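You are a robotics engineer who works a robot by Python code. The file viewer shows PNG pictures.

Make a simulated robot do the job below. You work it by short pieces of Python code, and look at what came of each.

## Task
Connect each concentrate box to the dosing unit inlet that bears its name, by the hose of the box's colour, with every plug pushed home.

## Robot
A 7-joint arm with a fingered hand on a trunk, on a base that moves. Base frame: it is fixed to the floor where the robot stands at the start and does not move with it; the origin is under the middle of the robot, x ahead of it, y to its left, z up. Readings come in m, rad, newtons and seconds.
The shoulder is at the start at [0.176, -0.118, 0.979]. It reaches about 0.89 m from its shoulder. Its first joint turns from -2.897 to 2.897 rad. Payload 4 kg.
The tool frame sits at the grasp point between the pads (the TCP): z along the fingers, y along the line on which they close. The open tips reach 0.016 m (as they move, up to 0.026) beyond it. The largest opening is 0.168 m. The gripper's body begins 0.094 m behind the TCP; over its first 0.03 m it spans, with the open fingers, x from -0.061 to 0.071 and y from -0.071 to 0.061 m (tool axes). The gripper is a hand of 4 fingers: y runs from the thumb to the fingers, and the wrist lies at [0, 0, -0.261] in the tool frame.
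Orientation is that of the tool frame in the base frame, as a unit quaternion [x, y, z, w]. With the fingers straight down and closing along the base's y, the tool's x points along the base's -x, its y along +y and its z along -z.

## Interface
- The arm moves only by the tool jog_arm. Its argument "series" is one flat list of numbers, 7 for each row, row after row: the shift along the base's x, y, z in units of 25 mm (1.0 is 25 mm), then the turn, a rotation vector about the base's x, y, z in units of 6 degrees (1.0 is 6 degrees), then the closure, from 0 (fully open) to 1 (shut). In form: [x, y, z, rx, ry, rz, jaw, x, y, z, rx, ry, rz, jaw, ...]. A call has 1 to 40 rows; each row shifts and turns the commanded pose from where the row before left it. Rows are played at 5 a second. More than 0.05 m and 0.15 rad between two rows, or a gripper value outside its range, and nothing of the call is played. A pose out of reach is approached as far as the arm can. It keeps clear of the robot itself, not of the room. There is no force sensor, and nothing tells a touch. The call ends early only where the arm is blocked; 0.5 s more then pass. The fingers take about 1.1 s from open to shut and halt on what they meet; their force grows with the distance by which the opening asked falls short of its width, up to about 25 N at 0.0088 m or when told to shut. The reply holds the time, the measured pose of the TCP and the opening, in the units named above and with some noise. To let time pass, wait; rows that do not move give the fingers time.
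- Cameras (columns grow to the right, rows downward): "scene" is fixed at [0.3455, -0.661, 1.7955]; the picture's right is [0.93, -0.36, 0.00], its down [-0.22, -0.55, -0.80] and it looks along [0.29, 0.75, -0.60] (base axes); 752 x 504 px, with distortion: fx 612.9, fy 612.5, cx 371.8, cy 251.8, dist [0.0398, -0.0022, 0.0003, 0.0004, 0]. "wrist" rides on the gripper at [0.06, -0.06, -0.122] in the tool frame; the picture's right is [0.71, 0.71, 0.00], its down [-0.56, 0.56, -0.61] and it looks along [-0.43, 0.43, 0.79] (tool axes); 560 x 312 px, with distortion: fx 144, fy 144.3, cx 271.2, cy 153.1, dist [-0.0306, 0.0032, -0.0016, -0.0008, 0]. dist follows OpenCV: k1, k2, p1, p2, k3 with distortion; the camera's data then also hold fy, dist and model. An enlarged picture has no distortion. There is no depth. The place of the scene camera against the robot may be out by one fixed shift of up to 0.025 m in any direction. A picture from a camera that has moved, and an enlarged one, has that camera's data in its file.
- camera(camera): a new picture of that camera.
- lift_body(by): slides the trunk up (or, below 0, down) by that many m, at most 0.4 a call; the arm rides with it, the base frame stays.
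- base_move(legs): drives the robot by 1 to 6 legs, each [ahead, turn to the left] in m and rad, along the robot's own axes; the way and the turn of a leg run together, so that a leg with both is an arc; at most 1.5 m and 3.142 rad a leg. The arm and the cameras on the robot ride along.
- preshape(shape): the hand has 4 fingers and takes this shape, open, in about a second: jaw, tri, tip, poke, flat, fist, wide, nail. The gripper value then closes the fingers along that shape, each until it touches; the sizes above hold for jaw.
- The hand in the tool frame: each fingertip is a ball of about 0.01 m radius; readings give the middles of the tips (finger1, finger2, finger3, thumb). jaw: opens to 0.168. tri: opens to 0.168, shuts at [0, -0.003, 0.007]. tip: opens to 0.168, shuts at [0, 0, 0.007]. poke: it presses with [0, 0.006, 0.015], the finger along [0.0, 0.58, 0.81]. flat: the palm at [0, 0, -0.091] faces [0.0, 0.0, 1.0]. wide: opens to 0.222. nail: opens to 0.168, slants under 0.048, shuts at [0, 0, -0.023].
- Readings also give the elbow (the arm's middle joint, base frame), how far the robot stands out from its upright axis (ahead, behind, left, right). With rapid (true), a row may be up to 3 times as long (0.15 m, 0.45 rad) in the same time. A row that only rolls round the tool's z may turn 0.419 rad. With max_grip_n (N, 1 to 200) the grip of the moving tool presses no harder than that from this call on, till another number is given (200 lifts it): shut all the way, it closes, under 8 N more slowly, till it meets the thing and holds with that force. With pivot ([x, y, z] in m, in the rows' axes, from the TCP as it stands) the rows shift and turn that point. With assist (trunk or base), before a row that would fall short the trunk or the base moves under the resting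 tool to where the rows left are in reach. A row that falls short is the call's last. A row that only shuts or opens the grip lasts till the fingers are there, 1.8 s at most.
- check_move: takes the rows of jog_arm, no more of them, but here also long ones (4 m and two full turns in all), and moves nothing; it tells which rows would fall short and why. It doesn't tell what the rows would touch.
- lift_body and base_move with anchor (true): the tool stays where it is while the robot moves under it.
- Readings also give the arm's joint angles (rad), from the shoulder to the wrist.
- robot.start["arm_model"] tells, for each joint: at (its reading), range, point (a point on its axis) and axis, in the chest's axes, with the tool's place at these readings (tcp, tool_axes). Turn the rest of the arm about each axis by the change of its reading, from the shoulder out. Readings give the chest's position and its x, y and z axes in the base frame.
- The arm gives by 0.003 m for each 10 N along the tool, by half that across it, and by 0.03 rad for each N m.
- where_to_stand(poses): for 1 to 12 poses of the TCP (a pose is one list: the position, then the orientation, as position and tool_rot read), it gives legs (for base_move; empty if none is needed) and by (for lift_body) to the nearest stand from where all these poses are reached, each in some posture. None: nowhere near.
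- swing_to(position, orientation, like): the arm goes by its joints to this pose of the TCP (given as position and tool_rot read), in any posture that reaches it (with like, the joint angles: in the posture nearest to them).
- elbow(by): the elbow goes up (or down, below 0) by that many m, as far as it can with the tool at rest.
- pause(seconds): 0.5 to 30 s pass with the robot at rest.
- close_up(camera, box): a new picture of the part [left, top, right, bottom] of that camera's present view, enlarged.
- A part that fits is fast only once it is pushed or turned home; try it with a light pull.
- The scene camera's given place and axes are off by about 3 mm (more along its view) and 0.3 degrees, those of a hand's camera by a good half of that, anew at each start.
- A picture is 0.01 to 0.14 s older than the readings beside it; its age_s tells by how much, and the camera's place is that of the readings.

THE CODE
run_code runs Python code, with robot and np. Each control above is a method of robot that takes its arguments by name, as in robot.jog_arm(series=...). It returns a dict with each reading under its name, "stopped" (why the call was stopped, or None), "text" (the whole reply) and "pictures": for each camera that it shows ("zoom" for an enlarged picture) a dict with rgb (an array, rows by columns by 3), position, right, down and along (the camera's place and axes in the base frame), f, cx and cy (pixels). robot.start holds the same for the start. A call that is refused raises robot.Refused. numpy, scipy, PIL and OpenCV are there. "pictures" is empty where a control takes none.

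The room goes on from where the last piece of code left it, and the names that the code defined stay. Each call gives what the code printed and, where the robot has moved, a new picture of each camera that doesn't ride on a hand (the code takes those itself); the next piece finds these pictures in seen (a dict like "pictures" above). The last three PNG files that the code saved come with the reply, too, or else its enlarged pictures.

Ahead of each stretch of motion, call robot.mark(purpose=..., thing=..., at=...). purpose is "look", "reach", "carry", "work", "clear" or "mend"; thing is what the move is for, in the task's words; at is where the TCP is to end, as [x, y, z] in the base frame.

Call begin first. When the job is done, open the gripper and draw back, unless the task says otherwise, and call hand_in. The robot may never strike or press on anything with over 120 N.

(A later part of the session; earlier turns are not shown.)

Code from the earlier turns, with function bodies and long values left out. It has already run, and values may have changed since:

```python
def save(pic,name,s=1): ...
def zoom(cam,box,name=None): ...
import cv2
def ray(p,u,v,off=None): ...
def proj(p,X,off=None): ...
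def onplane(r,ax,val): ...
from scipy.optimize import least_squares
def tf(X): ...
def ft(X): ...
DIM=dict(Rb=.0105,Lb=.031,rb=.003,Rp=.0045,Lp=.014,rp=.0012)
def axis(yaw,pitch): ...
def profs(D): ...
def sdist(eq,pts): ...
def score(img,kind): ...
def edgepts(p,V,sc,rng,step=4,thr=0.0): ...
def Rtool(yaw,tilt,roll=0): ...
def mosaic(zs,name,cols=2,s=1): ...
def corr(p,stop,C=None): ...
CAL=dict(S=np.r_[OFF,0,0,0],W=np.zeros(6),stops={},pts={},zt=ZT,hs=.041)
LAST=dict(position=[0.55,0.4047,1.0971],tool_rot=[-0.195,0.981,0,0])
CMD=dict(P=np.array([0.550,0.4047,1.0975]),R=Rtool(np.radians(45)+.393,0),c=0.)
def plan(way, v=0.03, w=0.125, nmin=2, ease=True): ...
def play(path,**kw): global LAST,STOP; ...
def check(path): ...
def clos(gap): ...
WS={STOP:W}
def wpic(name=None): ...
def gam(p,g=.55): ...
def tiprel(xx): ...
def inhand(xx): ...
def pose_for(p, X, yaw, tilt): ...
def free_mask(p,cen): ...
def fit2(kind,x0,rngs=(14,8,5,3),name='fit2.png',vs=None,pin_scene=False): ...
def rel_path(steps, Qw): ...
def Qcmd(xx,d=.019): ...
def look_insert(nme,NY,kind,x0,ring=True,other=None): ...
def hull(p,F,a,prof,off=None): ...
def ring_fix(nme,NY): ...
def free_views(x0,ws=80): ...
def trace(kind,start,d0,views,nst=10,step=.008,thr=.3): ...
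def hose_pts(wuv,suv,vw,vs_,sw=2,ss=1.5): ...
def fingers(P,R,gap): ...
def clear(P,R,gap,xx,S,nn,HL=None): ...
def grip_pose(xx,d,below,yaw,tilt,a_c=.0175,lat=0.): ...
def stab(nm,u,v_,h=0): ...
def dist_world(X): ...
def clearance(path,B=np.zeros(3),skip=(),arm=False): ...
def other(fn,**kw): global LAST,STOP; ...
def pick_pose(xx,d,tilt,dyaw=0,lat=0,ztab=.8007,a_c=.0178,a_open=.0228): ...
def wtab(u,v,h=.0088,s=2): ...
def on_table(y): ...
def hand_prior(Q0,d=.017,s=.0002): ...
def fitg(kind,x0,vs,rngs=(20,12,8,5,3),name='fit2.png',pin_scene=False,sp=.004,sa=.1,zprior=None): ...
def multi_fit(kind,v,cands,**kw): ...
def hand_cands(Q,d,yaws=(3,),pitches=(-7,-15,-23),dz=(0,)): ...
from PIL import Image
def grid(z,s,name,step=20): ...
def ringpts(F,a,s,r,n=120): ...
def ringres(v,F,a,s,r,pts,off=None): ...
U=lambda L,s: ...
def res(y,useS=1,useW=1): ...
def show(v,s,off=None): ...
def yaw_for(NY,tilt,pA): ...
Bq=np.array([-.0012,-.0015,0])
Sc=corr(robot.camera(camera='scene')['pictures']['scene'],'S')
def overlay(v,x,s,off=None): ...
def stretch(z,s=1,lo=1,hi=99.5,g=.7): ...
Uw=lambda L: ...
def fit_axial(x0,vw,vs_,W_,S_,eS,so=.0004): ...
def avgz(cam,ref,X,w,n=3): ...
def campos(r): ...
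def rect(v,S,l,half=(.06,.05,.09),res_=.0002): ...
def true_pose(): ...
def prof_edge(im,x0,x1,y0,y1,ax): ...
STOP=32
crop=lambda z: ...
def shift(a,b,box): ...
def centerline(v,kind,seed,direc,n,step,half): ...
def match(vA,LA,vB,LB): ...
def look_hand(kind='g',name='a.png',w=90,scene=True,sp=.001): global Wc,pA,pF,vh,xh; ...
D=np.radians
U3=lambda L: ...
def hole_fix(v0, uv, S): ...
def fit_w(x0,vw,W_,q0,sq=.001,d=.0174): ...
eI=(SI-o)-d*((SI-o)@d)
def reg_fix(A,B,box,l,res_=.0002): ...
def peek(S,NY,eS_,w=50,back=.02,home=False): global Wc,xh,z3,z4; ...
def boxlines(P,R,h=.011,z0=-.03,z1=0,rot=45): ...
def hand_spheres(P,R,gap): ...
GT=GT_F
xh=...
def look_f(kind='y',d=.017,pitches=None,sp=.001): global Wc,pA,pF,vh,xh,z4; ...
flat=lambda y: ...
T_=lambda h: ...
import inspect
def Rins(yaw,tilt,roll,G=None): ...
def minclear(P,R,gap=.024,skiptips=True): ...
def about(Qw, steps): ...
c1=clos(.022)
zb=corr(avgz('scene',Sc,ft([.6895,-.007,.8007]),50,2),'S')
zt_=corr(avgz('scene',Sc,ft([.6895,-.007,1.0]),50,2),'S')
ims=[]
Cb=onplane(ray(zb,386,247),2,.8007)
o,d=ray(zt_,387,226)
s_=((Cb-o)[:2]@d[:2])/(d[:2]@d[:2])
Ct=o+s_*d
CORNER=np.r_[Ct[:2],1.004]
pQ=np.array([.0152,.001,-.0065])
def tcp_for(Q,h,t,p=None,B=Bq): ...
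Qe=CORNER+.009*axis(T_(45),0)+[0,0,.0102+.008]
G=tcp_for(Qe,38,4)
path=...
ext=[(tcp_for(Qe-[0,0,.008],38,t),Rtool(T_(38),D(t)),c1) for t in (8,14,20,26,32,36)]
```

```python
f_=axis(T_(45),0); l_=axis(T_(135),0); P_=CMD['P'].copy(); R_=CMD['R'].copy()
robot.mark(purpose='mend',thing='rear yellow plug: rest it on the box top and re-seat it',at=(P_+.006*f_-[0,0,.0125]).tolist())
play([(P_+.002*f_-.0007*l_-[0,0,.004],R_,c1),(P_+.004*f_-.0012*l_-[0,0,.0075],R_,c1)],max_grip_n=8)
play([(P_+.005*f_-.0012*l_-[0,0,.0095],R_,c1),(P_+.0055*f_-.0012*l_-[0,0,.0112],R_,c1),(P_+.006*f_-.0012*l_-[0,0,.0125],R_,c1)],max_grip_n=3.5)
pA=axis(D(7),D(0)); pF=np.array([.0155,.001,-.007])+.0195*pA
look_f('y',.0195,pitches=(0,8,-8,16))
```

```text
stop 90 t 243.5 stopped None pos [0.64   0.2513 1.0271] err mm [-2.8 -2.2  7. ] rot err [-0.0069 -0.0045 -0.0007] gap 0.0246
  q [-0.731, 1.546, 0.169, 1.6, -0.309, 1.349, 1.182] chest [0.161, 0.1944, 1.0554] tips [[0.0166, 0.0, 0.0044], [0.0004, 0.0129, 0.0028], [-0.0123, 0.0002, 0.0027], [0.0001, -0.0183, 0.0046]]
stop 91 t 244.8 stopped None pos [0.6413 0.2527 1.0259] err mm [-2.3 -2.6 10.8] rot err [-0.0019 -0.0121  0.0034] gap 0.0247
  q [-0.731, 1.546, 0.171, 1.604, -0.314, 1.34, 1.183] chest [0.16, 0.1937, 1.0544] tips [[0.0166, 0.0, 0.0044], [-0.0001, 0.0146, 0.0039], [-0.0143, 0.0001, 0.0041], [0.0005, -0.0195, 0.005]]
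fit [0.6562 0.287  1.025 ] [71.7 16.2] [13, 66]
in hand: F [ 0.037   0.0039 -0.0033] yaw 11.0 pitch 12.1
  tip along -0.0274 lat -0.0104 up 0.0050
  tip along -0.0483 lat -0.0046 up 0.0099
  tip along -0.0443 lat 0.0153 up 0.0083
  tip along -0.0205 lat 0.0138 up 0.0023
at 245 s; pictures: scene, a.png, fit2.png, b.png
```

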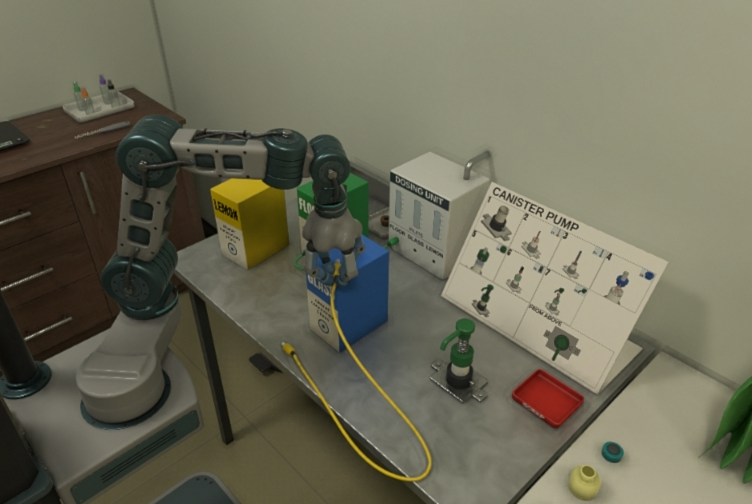

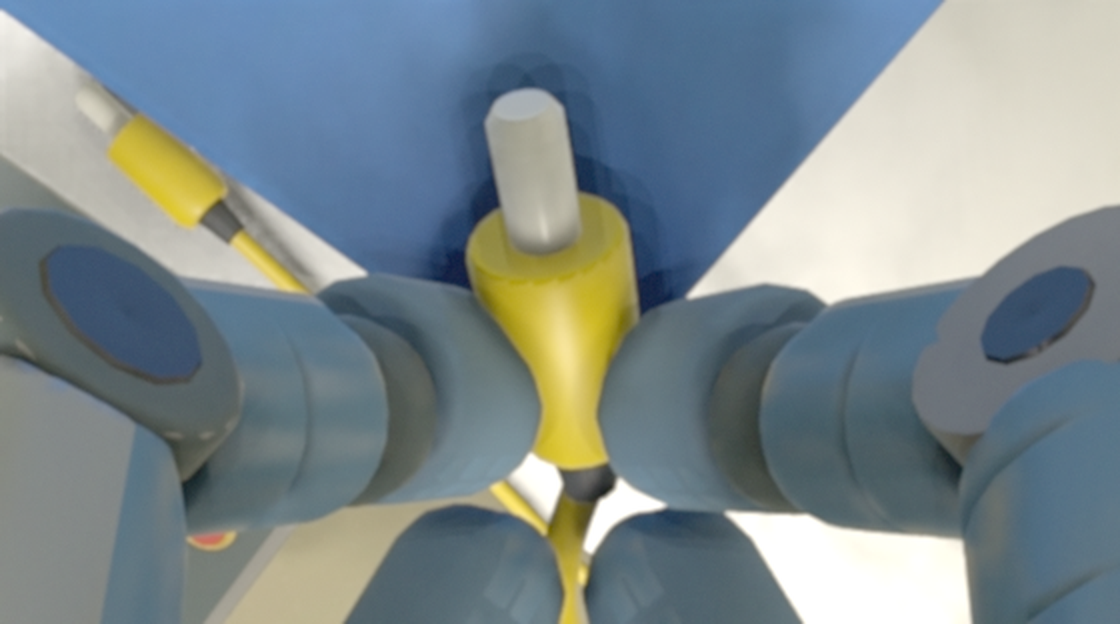

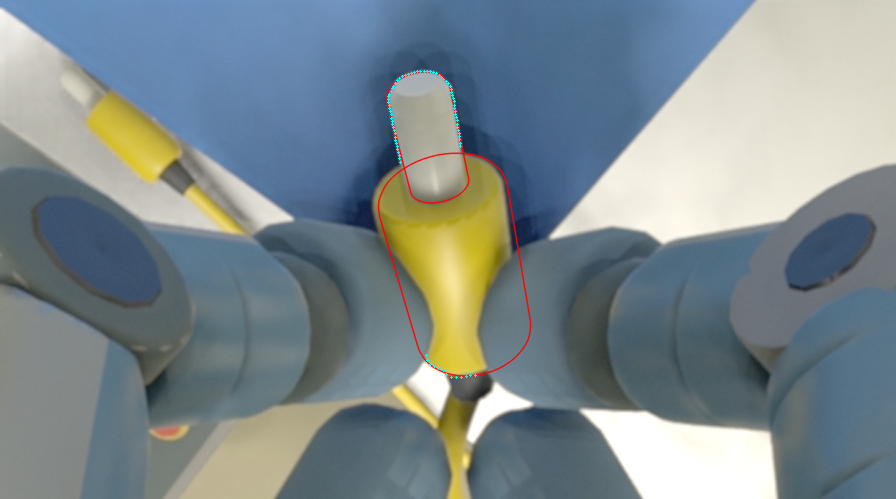

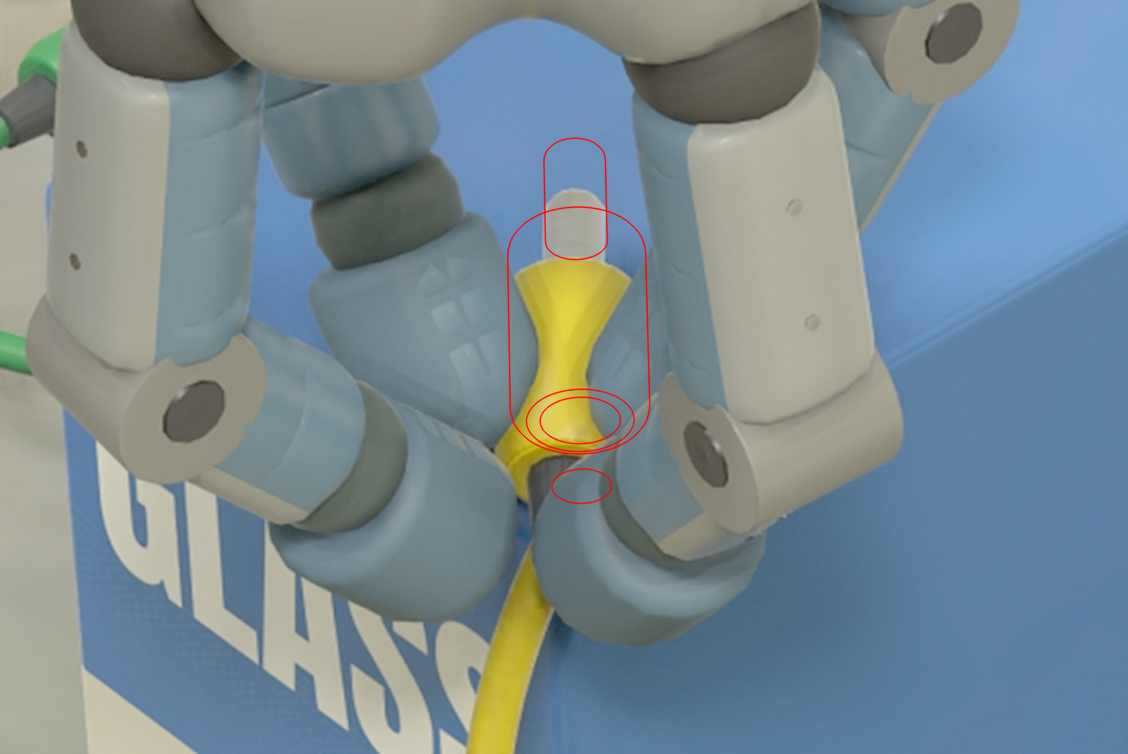

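```python
Wc=corr(WS[STOP],STOP); P,R=true_pose(); Q=P+R@GT@np.array([.025,0,-.008])
vz=corr(avgz('wrist',Wc,Q,80,3),STOP); Image.fromarray(stretch(vz,2.4,g=.6)).save('a.png')
z4=corr(avgz('scene',Sc,Q,45,3),'S'); im=stretch(z4,1.7,g=.7)
for t in LAST['fingertips']:
    X=P+R@np.array(t); p=(proj(z4,X)+.5)*1.7-.5; rr=.0098*z4['f']/((X-z4['position'])@z4['along'])*1.7
    cv2.circle(im,tuple(np.round(p).astype(int).tolist()),int(rr),(255,0,0),1,cv2.LINE_AA)
Image.fromarray(im).save('b.png')
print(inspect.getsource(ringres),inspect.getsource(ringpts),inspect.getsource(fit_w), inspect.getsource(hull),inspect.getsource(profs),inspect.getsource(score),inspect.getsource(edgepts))
```

```text
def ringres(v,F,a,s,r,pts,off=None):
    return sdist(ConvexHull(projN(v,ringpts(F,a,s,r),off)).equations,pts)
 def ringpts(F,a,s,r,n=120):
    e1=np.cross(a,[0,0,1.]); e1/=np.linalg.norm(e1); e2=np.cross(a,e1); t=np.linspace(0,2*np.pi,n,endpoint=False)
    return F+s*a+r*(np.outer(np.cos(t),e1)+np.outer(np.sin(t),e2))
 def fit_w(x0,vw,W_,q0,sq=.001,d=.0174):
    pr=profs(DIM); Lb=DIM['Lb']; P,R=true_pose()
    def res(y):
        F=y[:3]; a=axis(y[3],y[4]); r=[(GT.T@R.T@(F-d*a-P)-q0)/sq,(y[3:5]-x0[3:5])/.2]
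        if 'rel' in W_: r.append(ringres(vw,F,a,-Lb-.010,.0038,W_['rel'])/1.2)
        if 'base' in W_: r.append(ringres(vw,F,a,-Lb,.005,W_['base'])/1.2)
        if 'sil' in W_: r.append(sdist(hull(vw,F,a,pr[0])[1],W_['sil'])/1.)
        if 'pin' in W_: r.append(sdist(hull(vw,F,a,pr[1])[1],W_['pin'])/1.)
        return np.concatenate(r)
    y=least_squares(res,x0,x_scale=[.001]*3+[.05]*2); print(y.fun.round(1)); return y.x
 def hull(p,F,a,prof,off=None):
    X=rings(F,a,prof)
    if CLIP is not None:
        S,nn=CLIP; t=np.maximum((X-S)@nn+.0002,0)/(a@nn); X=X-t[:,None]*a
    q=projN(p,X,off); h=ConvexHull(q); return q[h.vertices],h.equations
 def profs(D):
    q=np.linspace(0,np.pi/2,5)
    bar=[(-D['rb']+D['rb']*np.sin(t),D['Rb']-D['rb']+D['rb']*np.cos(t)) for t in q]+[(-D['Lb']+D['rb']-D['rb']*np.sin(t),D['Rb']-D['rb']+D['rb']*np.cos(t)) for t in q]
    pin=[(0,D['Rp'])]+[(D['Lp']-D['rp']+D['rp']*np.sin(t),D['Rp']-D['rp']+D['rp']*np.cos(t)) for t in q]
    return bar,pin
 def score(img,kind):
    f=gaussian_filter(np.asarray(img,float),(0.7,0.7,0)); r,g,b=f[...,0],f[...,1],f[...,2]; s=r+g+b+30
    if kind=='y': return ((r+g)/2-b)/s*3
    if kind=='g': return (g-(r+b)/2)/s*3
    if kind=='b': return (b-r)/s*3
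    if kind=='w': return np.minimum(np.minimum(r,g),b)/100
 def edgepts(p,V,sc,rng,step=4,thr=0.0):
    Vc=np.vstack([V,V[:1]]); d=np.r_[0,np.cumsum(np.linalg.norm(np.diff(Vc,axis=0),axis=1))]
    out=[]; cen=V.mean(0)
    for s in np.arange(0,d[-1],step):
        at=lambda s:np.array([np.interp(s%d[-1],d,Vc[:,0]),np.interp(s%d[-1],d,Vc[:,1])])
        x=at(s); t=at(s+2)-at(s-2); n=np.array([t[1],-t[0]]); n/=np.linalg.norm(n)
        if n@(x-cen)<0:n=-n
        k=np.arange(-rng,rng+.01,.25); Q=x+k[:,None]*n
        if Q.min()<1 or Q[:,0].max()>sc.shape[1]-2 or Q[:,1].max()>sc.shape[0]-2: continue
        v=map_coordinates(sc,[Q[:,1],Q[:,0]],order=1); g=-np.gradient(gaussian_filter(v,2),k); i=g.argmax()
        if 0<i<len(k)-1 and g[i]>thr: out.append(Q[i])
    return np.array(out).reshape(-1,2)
at 245 s; pictures: a.png, b.png
```

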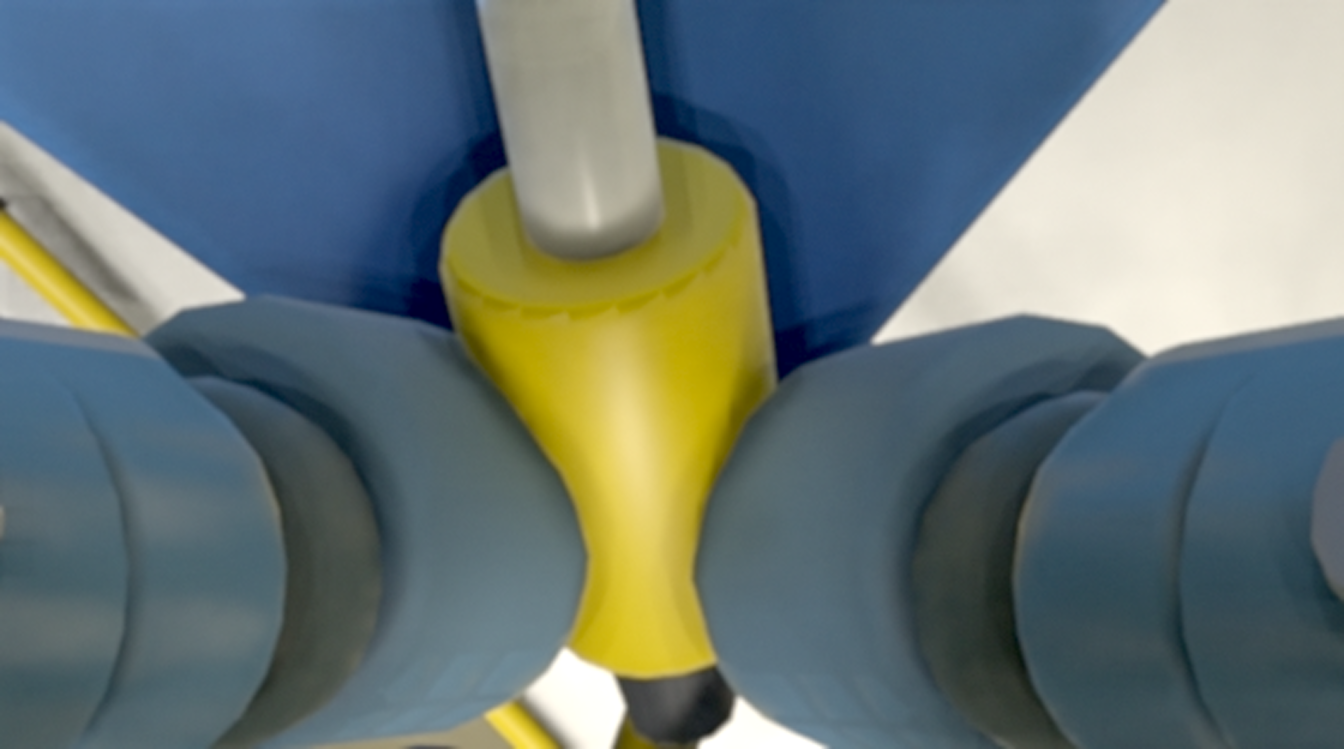

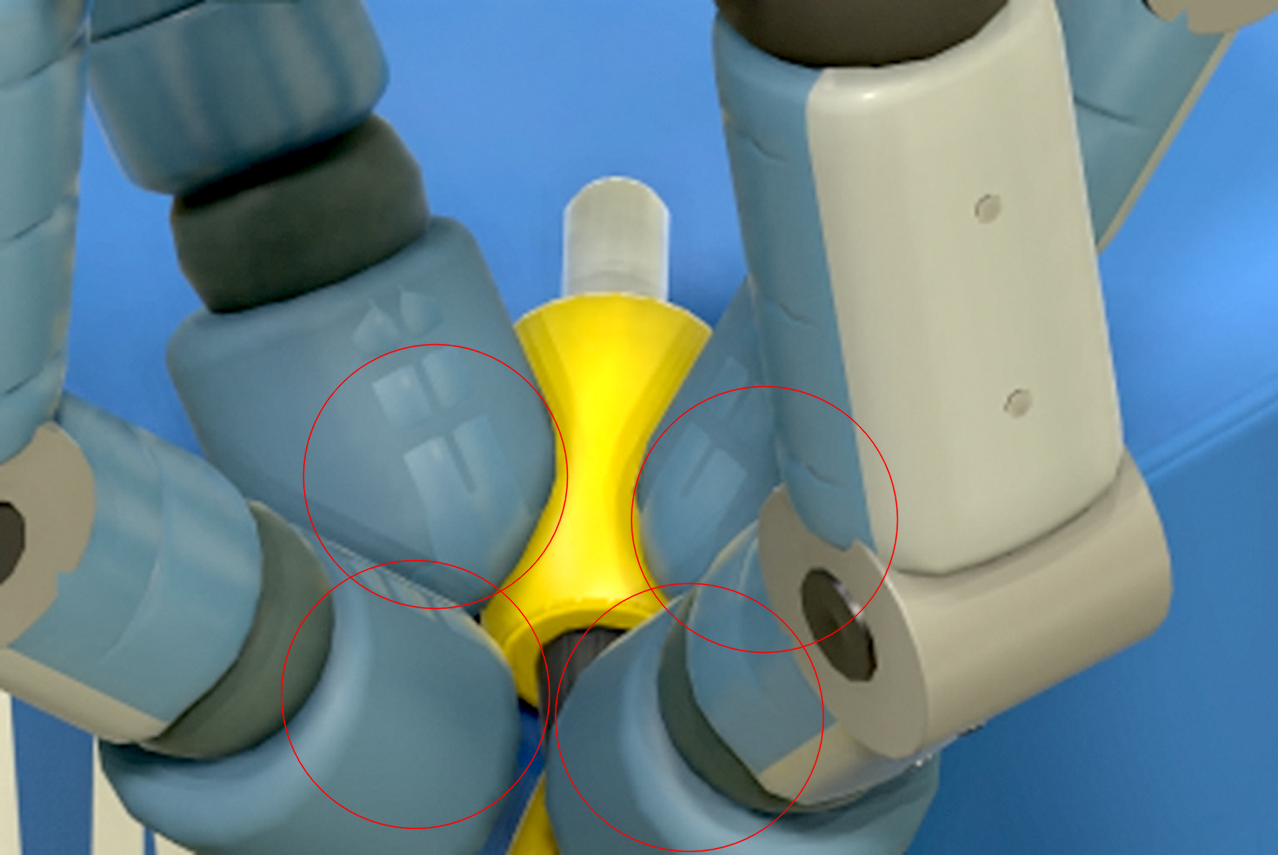

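```python
Ux=lambda L,s:(np.array(L,float)+.5)/s-.5
pr=profs(DIM)
w_sil=Ux([(441,255),(460,205),(505,170),(660,138),(715,157),(752,200),(452,320),(765,300),(775,380),(590,660),(650,678),(715,665)],2.4)
w_pin=Ux([(478,3),(510,170),(522,220),(636,3),(657,140),(662,200),(545,250),(590,260),(635,246)],2.4)
s_pin=Ux([(565,215),(563,290),(669,215),(668,295),(618,177),(585,186),(650,187)],1.7)
s_sil=Ux([(515,325),(560,297),(612,292),(668,300),(712,330),(481,622),(500,670),(520,700)],1.7)
def res(y):
    F=y[:3]; a=axis(y[3],y[4]); off=y[5]*z4['right']+y[6]*z4['down']
    return np.r_[sdist(hull(vz,F,a,pr[0])[1],w_sil)/1.5,sdist(hull(vz,F,a,pr[1])[1],w_pin)/1.5,sdist(hull(z4,F,a,pr[0],off)[1],s_sil)/2,sdist(hull(z4,F,a,pr[1],off)[1],s_pin)/2,(y[5]-.0007)/.001,(y[6]-.0005)/.001]
s=least_squares(res,np.r_[xh[:3]-[0,0,.004],xh[3:],0,0],x_scale=[.001]*3+[.05]*2+[.001]*2); print(s.x,np.degrees(s.x[3:5]),s.fun.round(1))
xh=s.x[:5]; pF,pA=inhand(xh); tiprel(xh)
off=s.x[5]*z4['right']+s.x[6]*z4['down']
mosaic([overlay(vz,xh,1.6),overlay(z4,xh,1.,off)],'a.png',2)
a=axis(*xh[3:]); print('rear bottom z',(xh[:3]-.0257*a)[2]-.0066*np.cos(xh[4])-.0021,'relief end z',(xh[:3]-.0378*a)[2]-.0038)
# corner seen from the wrist camera
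for zc in (1.003,1.004,1.006):
    L=[onplane(ray(vz,*p),2,zc) for p in Ux([(0,120),(245,295),(1168,0),(875,342)],2.4)]
    print([tf(p).round(4) for p in L])
print('F',tf(xh[:3]),'rear',tf(xh[:3]-.0257*a))
```

```text
[ 0.6554  0.2864  1.0224  1.1987  0.2851  0.     -0.0038] [68.6794 16.3375] [ 1.1  1.4  0.4  1.1  1.3  1.   0.9  0.2  0.5 -1.4  1.3  1.8  0.6  0.6
  0.1  0.3  0.5 -0.5  0.   1.2  0.9  0.   0.7  0.4  1.2  1.1  0.4 -0.4
  2.8  0.1 -0.3 -0.   0.6 -0.4 -0.9 -0.8 -0.7 -4.3]
in hand: F [ 0.0359  0.0043 -0.0059] yaw 8.0 pitch 12.2
  tip along -0.0253 lat -0.0123 up 0.0073
  tip along -0.0464 lat -0.0077 up 0.0123
  tip along -0.0435 lat 0.0124 up 0.0110
  tip along -0.0197 lat 0.0122 up 0.0049
rear bottom z 1.0067125601464726 relief end z 1.0079423914990981
[array([0.6924, 0.0463, 1.003 ]), array([0.6925, 0.0284, 1.003 ]), array([ 0.7418, -0.0053,  1.003 ]), array([ 0.715 , -0.0054,  1.003 ])]
[array([0.6928, 0.0462, 1.004 ]), array([0.6928, 0.0285, 1.004 ]), array([ 0.7418, -0.005 ,  1.004 ]), array([ 0.7152, -0.0051,  1.004 ])]
[array([0.6935, 0.0461, 1.006 ]), array([0.6936, 0.0287, 1.006 ]), array([ 0.7419, -0.0043,  1.006 ]), array([ 0.7156, -0.0045,  1.006 ])]
F [0.7151 0.0175 1.0224] rear [ 0.6981 -0.0004  1.0151]
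at 245 s; pictures: a.png
```

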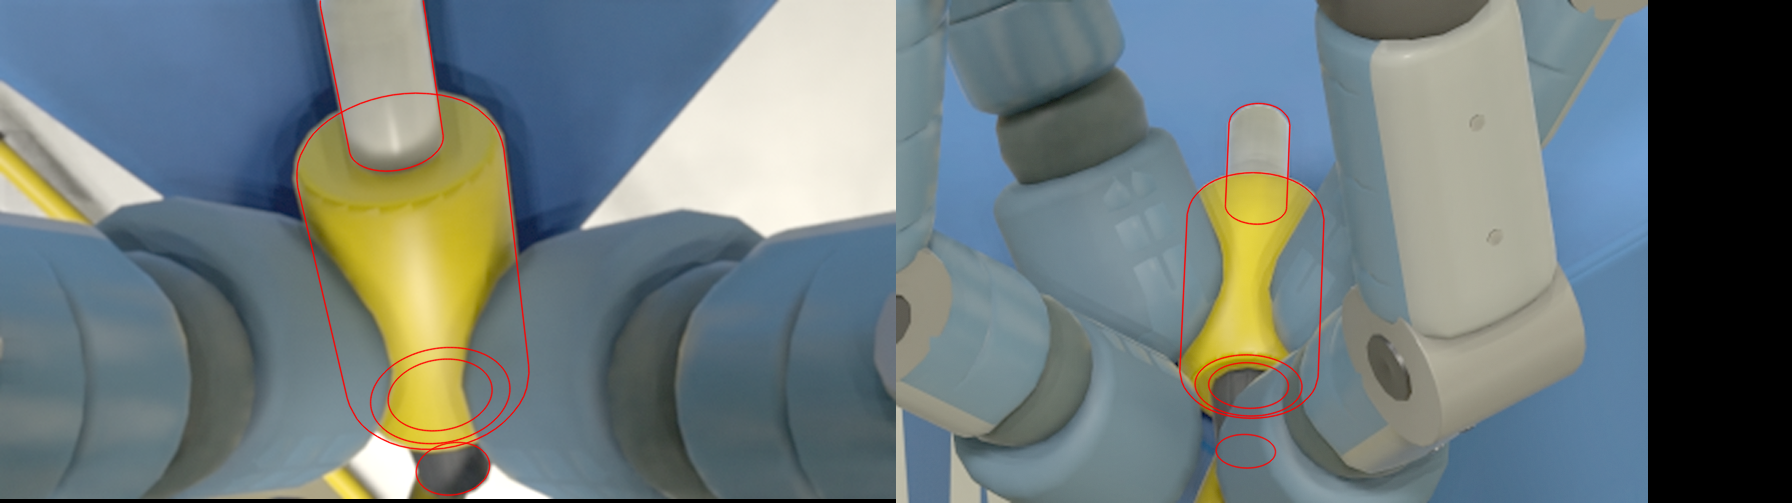

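```python
P_=CMD['P'].copy(); R_=CMD['R'].copy(); c2=clos(.030)
play([(P_+.0015*f_+[0,0,.001],R_,c2),(P_+.003*f_+[0,0,.0005],R_,c2),(P_+.0035*f_,R_,c2)],max_grip_n=2)
def view2(Q,ww=110,ws=50,x=None):
    global Wc,vz,z4
    Wc=corr(wpic(),STOP); P,R=true_pose()
    vz=corr(avgz('wrist',Wc,Q,ww,2),STOP); z4=corr(avgz('scene',Sc,Q,ws,2),'S')
    Image.fromarray(stretch(vz,2,g=.6)).save('a.png'); im=stretch(z4,1.5,g=.7)
    for t in LAST['fingertips']:
        X=P+R@np.array(t); p=(proj(z4,X)+.5)*1.5-.5; rr=.0098*z4['f']/((X-z4['position'])@z4['along'])*1.5
        cv2.circle(im,tuple(np.round(p).astype(int).tolist()),int(rr),(255,0,0),1,cv2.LINE_AA)
    Image.fromarray(im).save('b.png')
view2(CORNER+.022*f_+[0,0,.009])
```

```text
stop 92 t 246.4 stopped None pos [0.6427 0.2546 1.0217] err mm [-2.2 -3.9  6.6] rot err [-0.0015  0.0002  0.0015] gap 0.0315
  q [-0.738, 1.538, 0.183, 1.604, -0.291, 1.335, 1.18] chest [0.1608, 0.1944, 1.0555] tips [[0.0235, -0.0006, 0.0058], [-0.0001, 0.0237, 0.0064], [-0.0251, -0.0003, 0.0053], [-0.0001, -0.0228, 0.0056]]
at 248 s; pictures: scene, a.png, b.png
```

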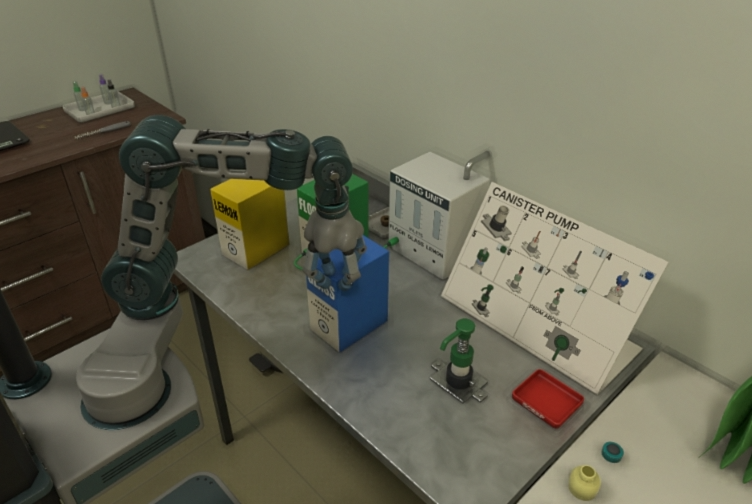

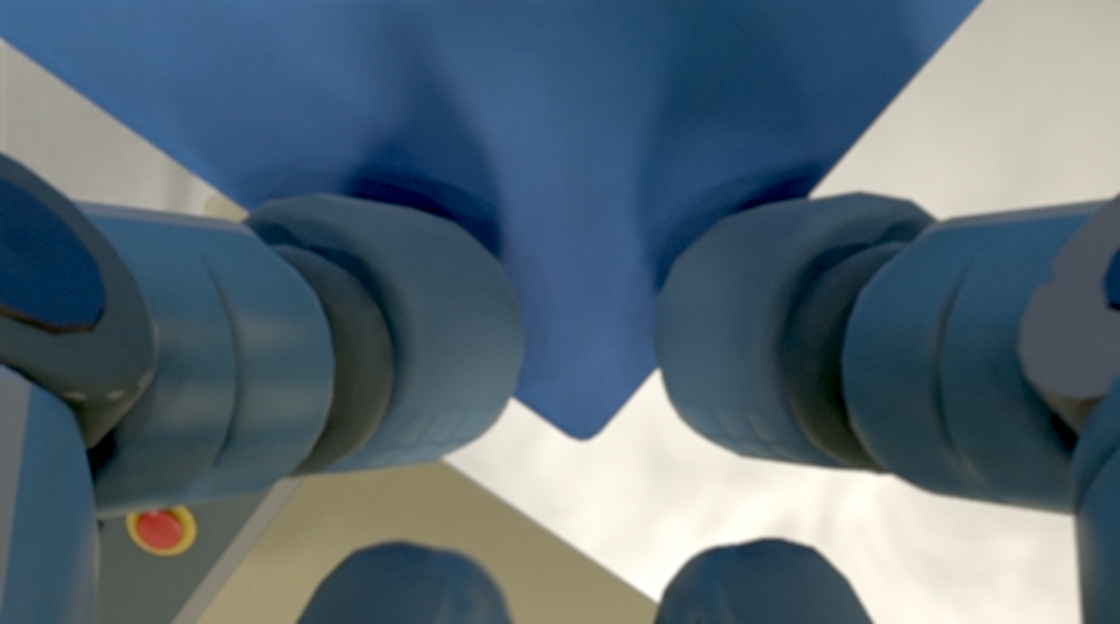

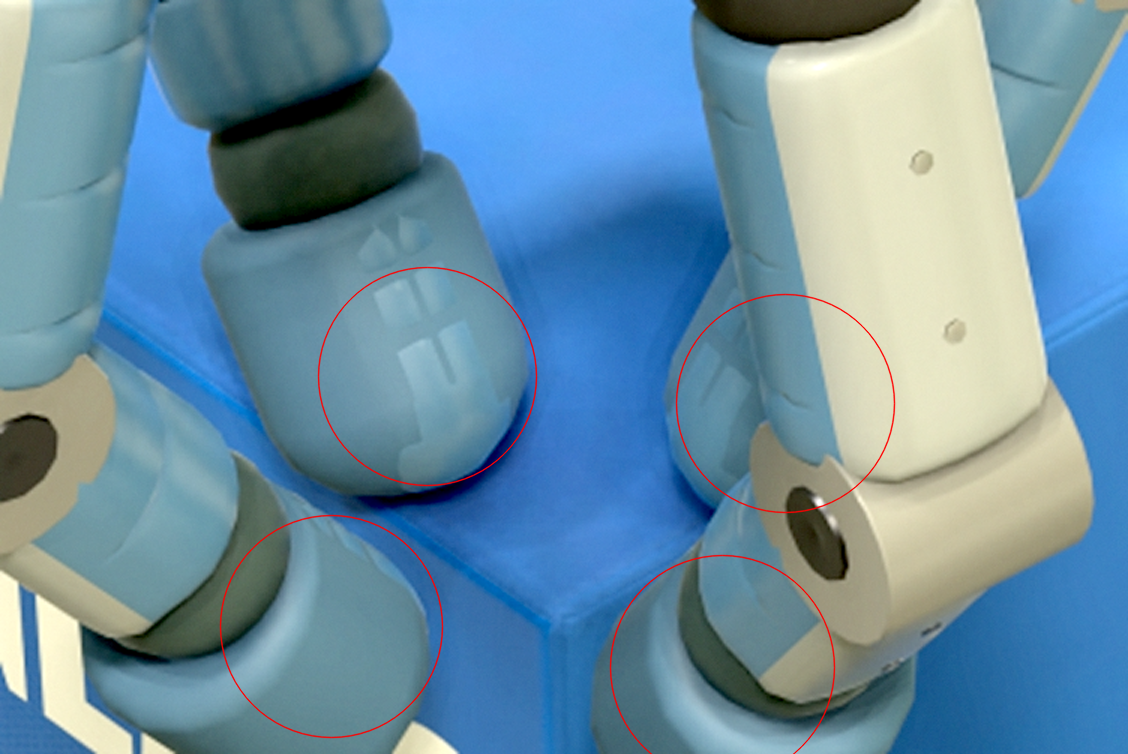

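```python
S0=robot.camera(camera='scene')['pictures']['scene']
Image.fromarray(stretch(zoom('scene',[100,260,464,504]),1.8,g=.6)).save('a.png')
save(gam(wpic()),'b.png',2.5)
```

```text
at 248 s; pictures: a.png, b.png
```

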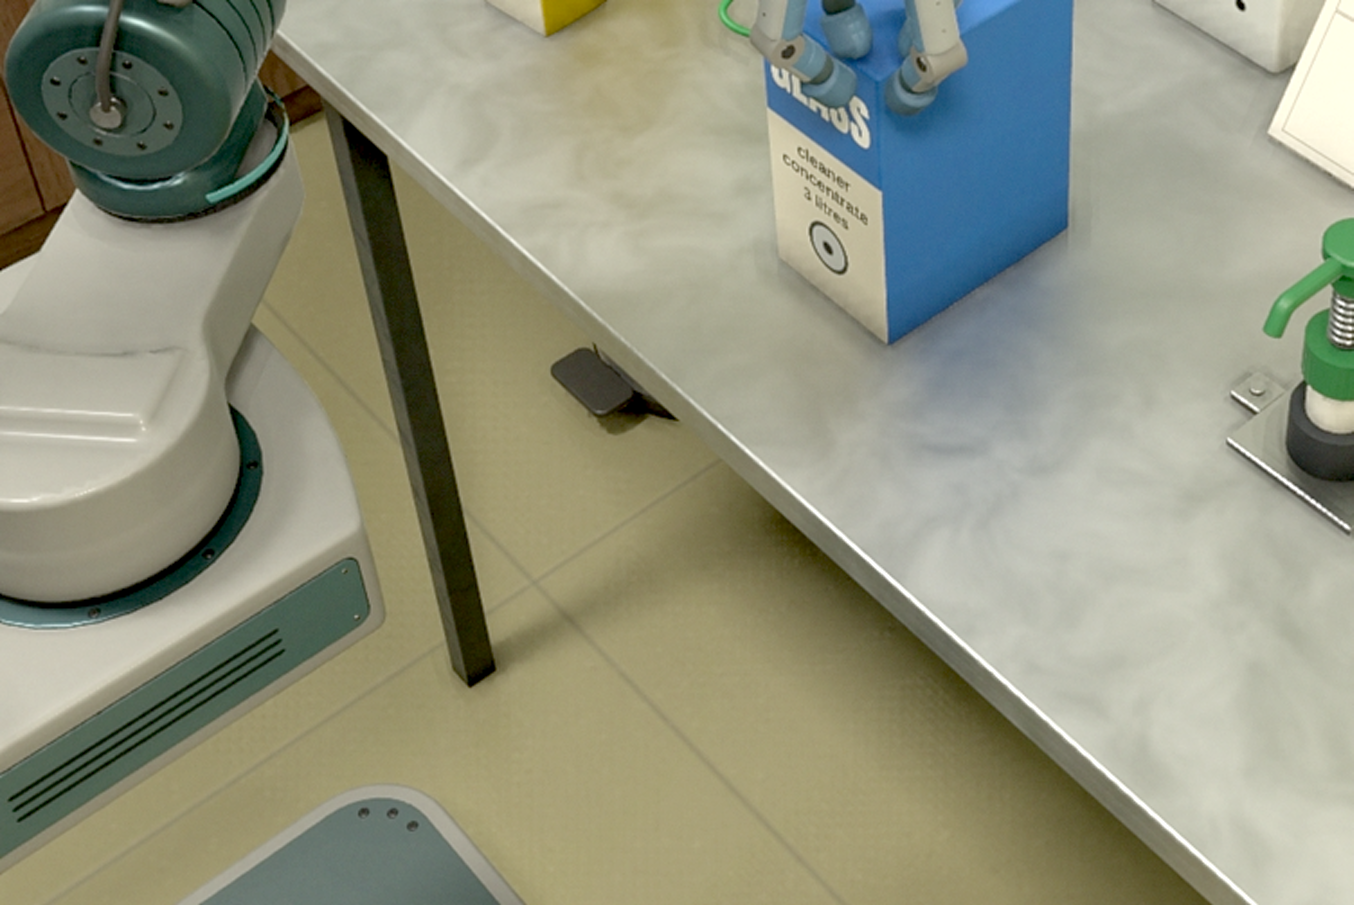

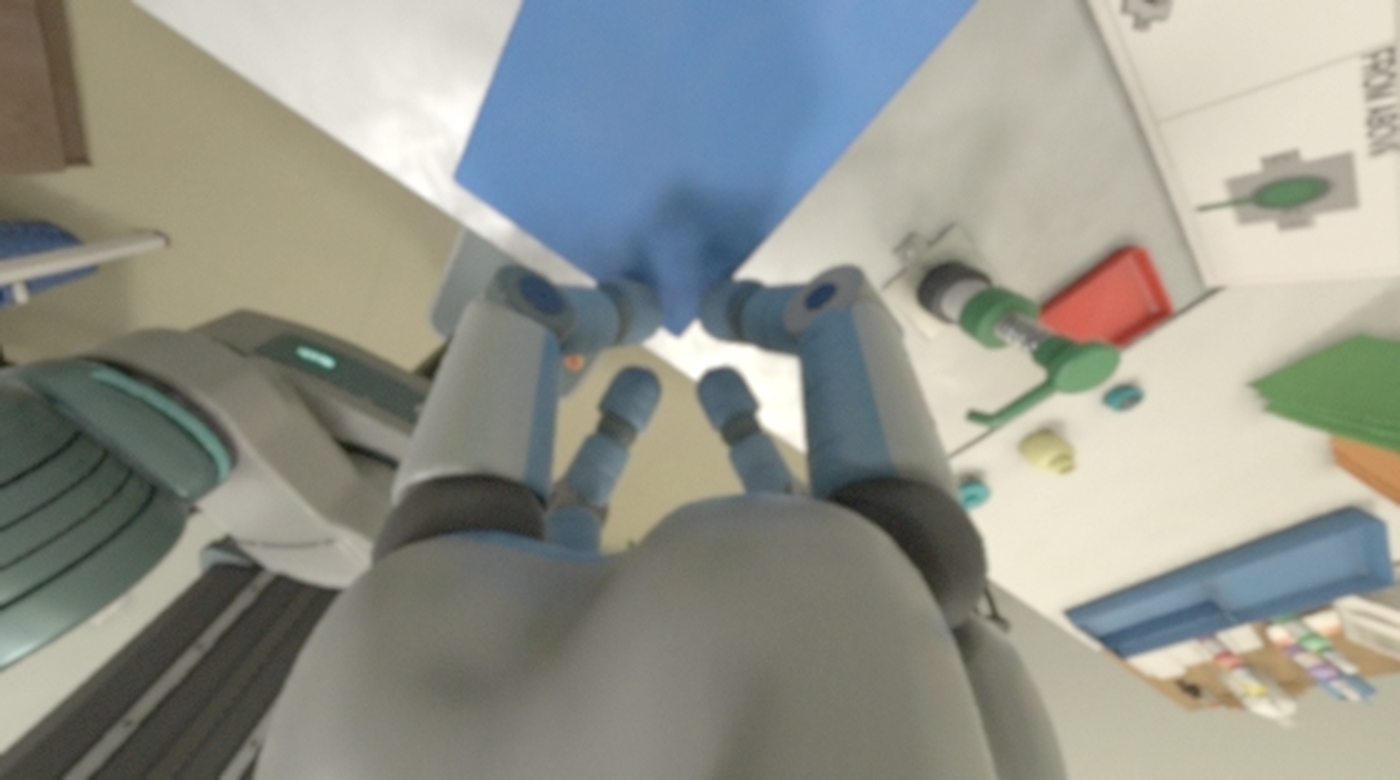

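```python
cg=clos(.043)
for end,h,t in [((.47,-.22,1.06),20,20),((.47,-.25,1.06),0,20),((.50,-.25,1.06),38,15),((.45,-.30,1.06),38,15)]:
    path=plan([(CMD['P']+[0,0,.03]-.01*f_,T_(38),D(5),c2),(ft([.60,-.10,1.07]),T_((38+h)/2),D(10),cg),(ft(end),T_(h),D(t),cg)],v=.035)
    check(path); clearance(path,Bq,arm=True)
print(robot.start['text'] if 'text' in robot.start else robot.start.keys())
```

```text
12 rows: every row is in reach
fingertips at the last pose, as now bent (base frame): [[0.542, -0.027, 1.06], [0.518, -0.049, 1.049], [0.494, -0.024, 1.049], [0.519, -0.003, 1.059]]
clear mm: {'blue': (9, 'tip', 0)} [ 1.07  0.74 -0.17  1.97 -1.47  1.28  1.63]
12 rows: every row is in reach
fingertips at the last pose, as now bent (base frame): [[0.552, -0.064, 1.06], [0.522, -0.076, 1.049], [0.508, -0.044, 1.049], [0.538, -0.033, 1.059]]
clear mm: {'blue': (10, 'tip', 0)} [ 0.43  1.56  0.15  1.61 -1.47  1.25  1.8 ]
12 rows: every row is in reach
fingertips at the last pose, as now bent (base frame): [[0.58, -0.036, 1.058], [0.563, -0.065, 1.05], [0.533, -0.048, 1.05], [0.551, -0.02, 1.058]]
clear mm: {'blue': (9, 'tip', 0)} [ 1.06  0.49  0.04  1.71 -1.47  1.36  1.59]
14 rows: every row is in reach
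fingertips at the last pose, as now bent (base frame): [[0.552, -0.102, 1.058], [0.536, -0.13, 1.05], [0.505, -0.114, 1.05], [0.523, -0.086, 1.058]]
clear mm: {'blue': (9, 'tip', 0)} [ 1.63 -0.21  0.19  1.52 -1.47  1.34  1.73]
time_s: 0.0
position: [0.3683, 0.0461, 1.0976]
tool_rot: [0.0, 1.0, 0.0, 0.0]
finger_gap: 0.1681
shape: jaw
fingertips: [[0.0933, -0.0007, 0.0071], [-0.0004, 0.0925, 0.0068], [-0.0931, 0.0005, 0.007], [-0.0002, -0.0936, 0.0074]]
joint angles: [0.794, -1.316, -0.211, 1.782, -0.674, 1.571, -0.375]
elbow: [0.1587, -0.1286, 1.3218]
trunk travel left (down, up): [-0.543, 0.047]
robot x, y, heading: [0.0014, 0.0001, -0.003]
stands out: [0.475, 0.255, 0.267, 0.267]
chest position: [-0.0005, -0.0002, 1.0588]
chest axes: [[1.0, 0.0, 0.0], [0.0, 1.0, 0.0], [0.0, 0.0, 1.0]]
at 248 s; pictures: scene
```

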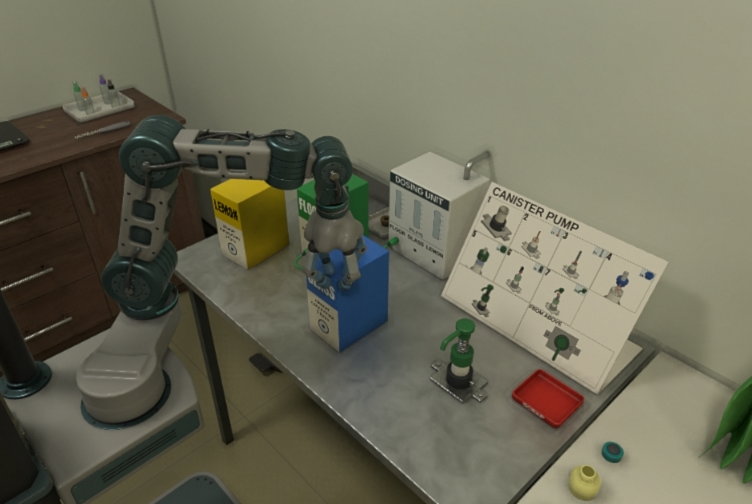

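```python
end=ft([.46,-.19,1.05])
path=plan([(CMD['P']+[0,0,.028]-.012*f_,T_(38),D(4),c2),(ft([.58,-.10,1.055]),T_(28),D(4),cg),(end,T_(15),D(4),cg)],v=.035)
check(path); clearance(path,Bq,arm=True)
robot.mark(purpose='look',thing='fallen yellow hose on the floor',at=end.tolist())
play(path,max_grip_n=10)
W=wpic(); Wc=corr(W,STOP); save(gam(W),'a.png',2.5)
```

```text
11 rows: every row is in reach
fingertips at the last pose, as now bent (base frame): [[0.52, -0.006, 1.044], [0.493, -0.027, 1.043], [0.472, 0.0, 1.043], [0.5, 0.02, 1.044]]
clear mm: {'blue': (9, 'tip', 0)} [-0.25  1.95  0.16  1.53 -0.58  1.45  0.98]
stop 93 t 250.6 stopped None pos [ 0.4965 -0.0018  1.0507] err mm [-1.2  0.3  0.7] rot err [0.0023 0.0024 0.0001] gap 0.0426
  q [-0.311, 1.993, 0.192, 1.504, -0.576, 1.456, 0.986] chest [0.1616, 0.194, 1.0592] tips [[0.03, -0.0003, 0.0072], [0.0001, 0.0309, 0.0066], [-0.0303, -0.0002, 0.0063], [0.0003, -0.0317, 0.0068]]
at 251 s; pictures: scene, a.png
```

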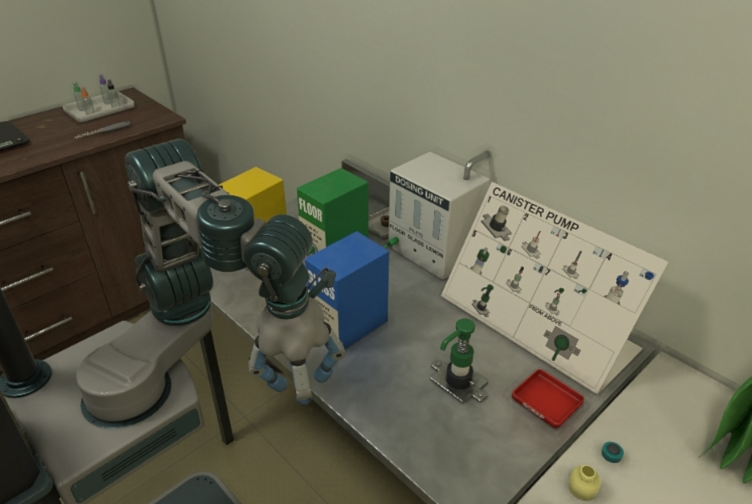

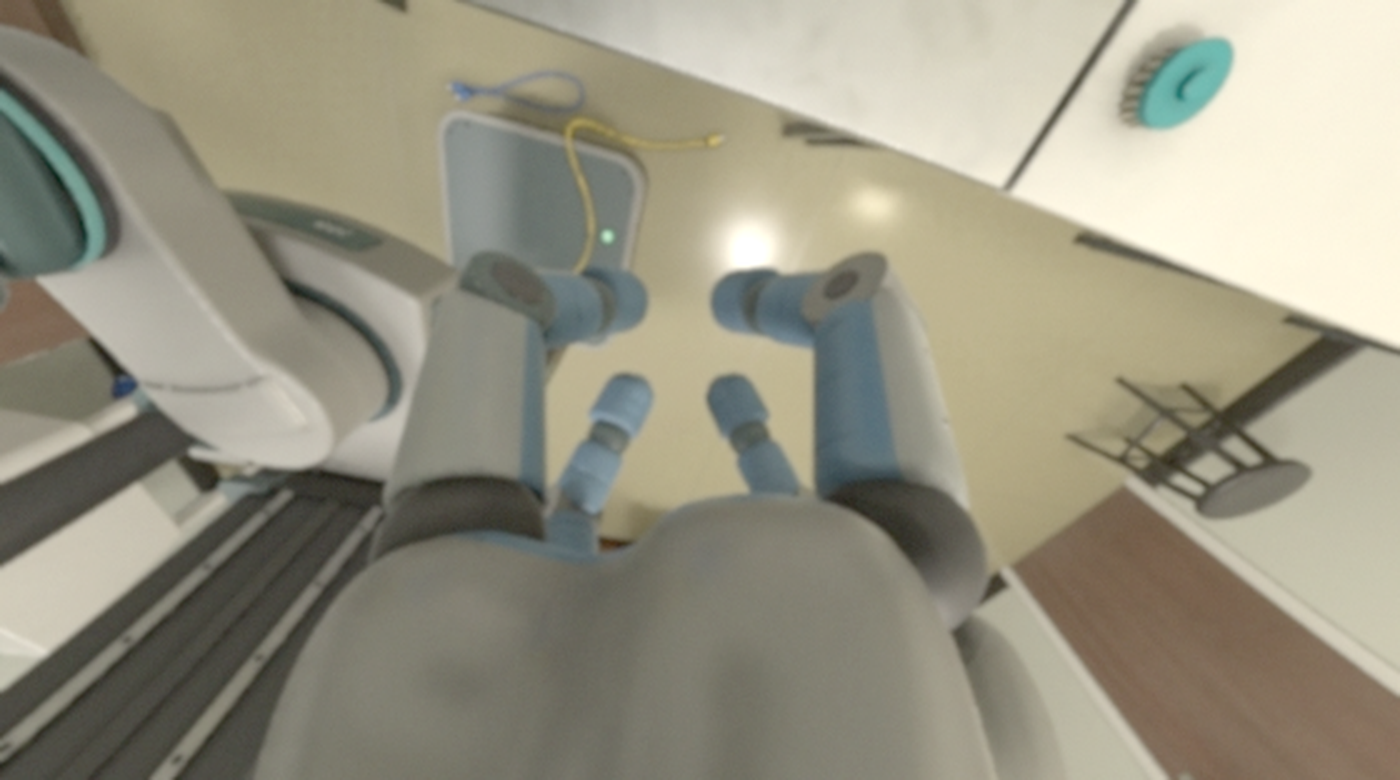

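```python
za=corr(zoom('wrist',[165,10,315,94]),STOP); Image.fromarray(stretch(za,2.5,g=.8)).save('a.png')
zb=corr(zoom('wrist',[170,60,300,140]),STOP); Image.fromarray(stretch(zb,2.5,g=.8)).save('b.png')
zc=corr(zoom('scene',[120,440,280,504]),'S'); Image.fromarray(stretch(zc,1.6,g=.8)).save('c.png')
print(LAST['text'])
```

```text
time_s: 250.6
position: [0.4965, -0.0018, 1.0507]
tool_rot: [0.997, -0.068, 0.025, -0.024]
finger_gap: 0.0426
shape: jaw
fingertips: [[0.03, -0.0003, 0.0072], [0.0001, 0.0309, 0.0066], [-0.0303, -0.0002, 0.0063], [0.0003, -0.0317, 0.0068]]
joint angles: [-0.311, 1.993, 0.192, 1.504, -0.576, 1.456, 0.986]
elbow: [0.3681, 0.2423, 1.3108]
joints allow a turn about the tool's z of: [2.094, -4.712]
trunk travel left (down, up): [-0.542, 0.048]
robot x, y, heading: [0.1621, 0.1918, 0.39]
stands out: [0.338, 0.263, 0.267, 0.382]
chest position: [0.1616, 0.194, 1.0592]
chest axes: [[0.9247, 0.3806, 0.0], [-0.3806, 0.9247, 0.0001], [0.0001, -0.0001, 1.0]]
at 251 s; pictures: a.png, b.png, c.png
```

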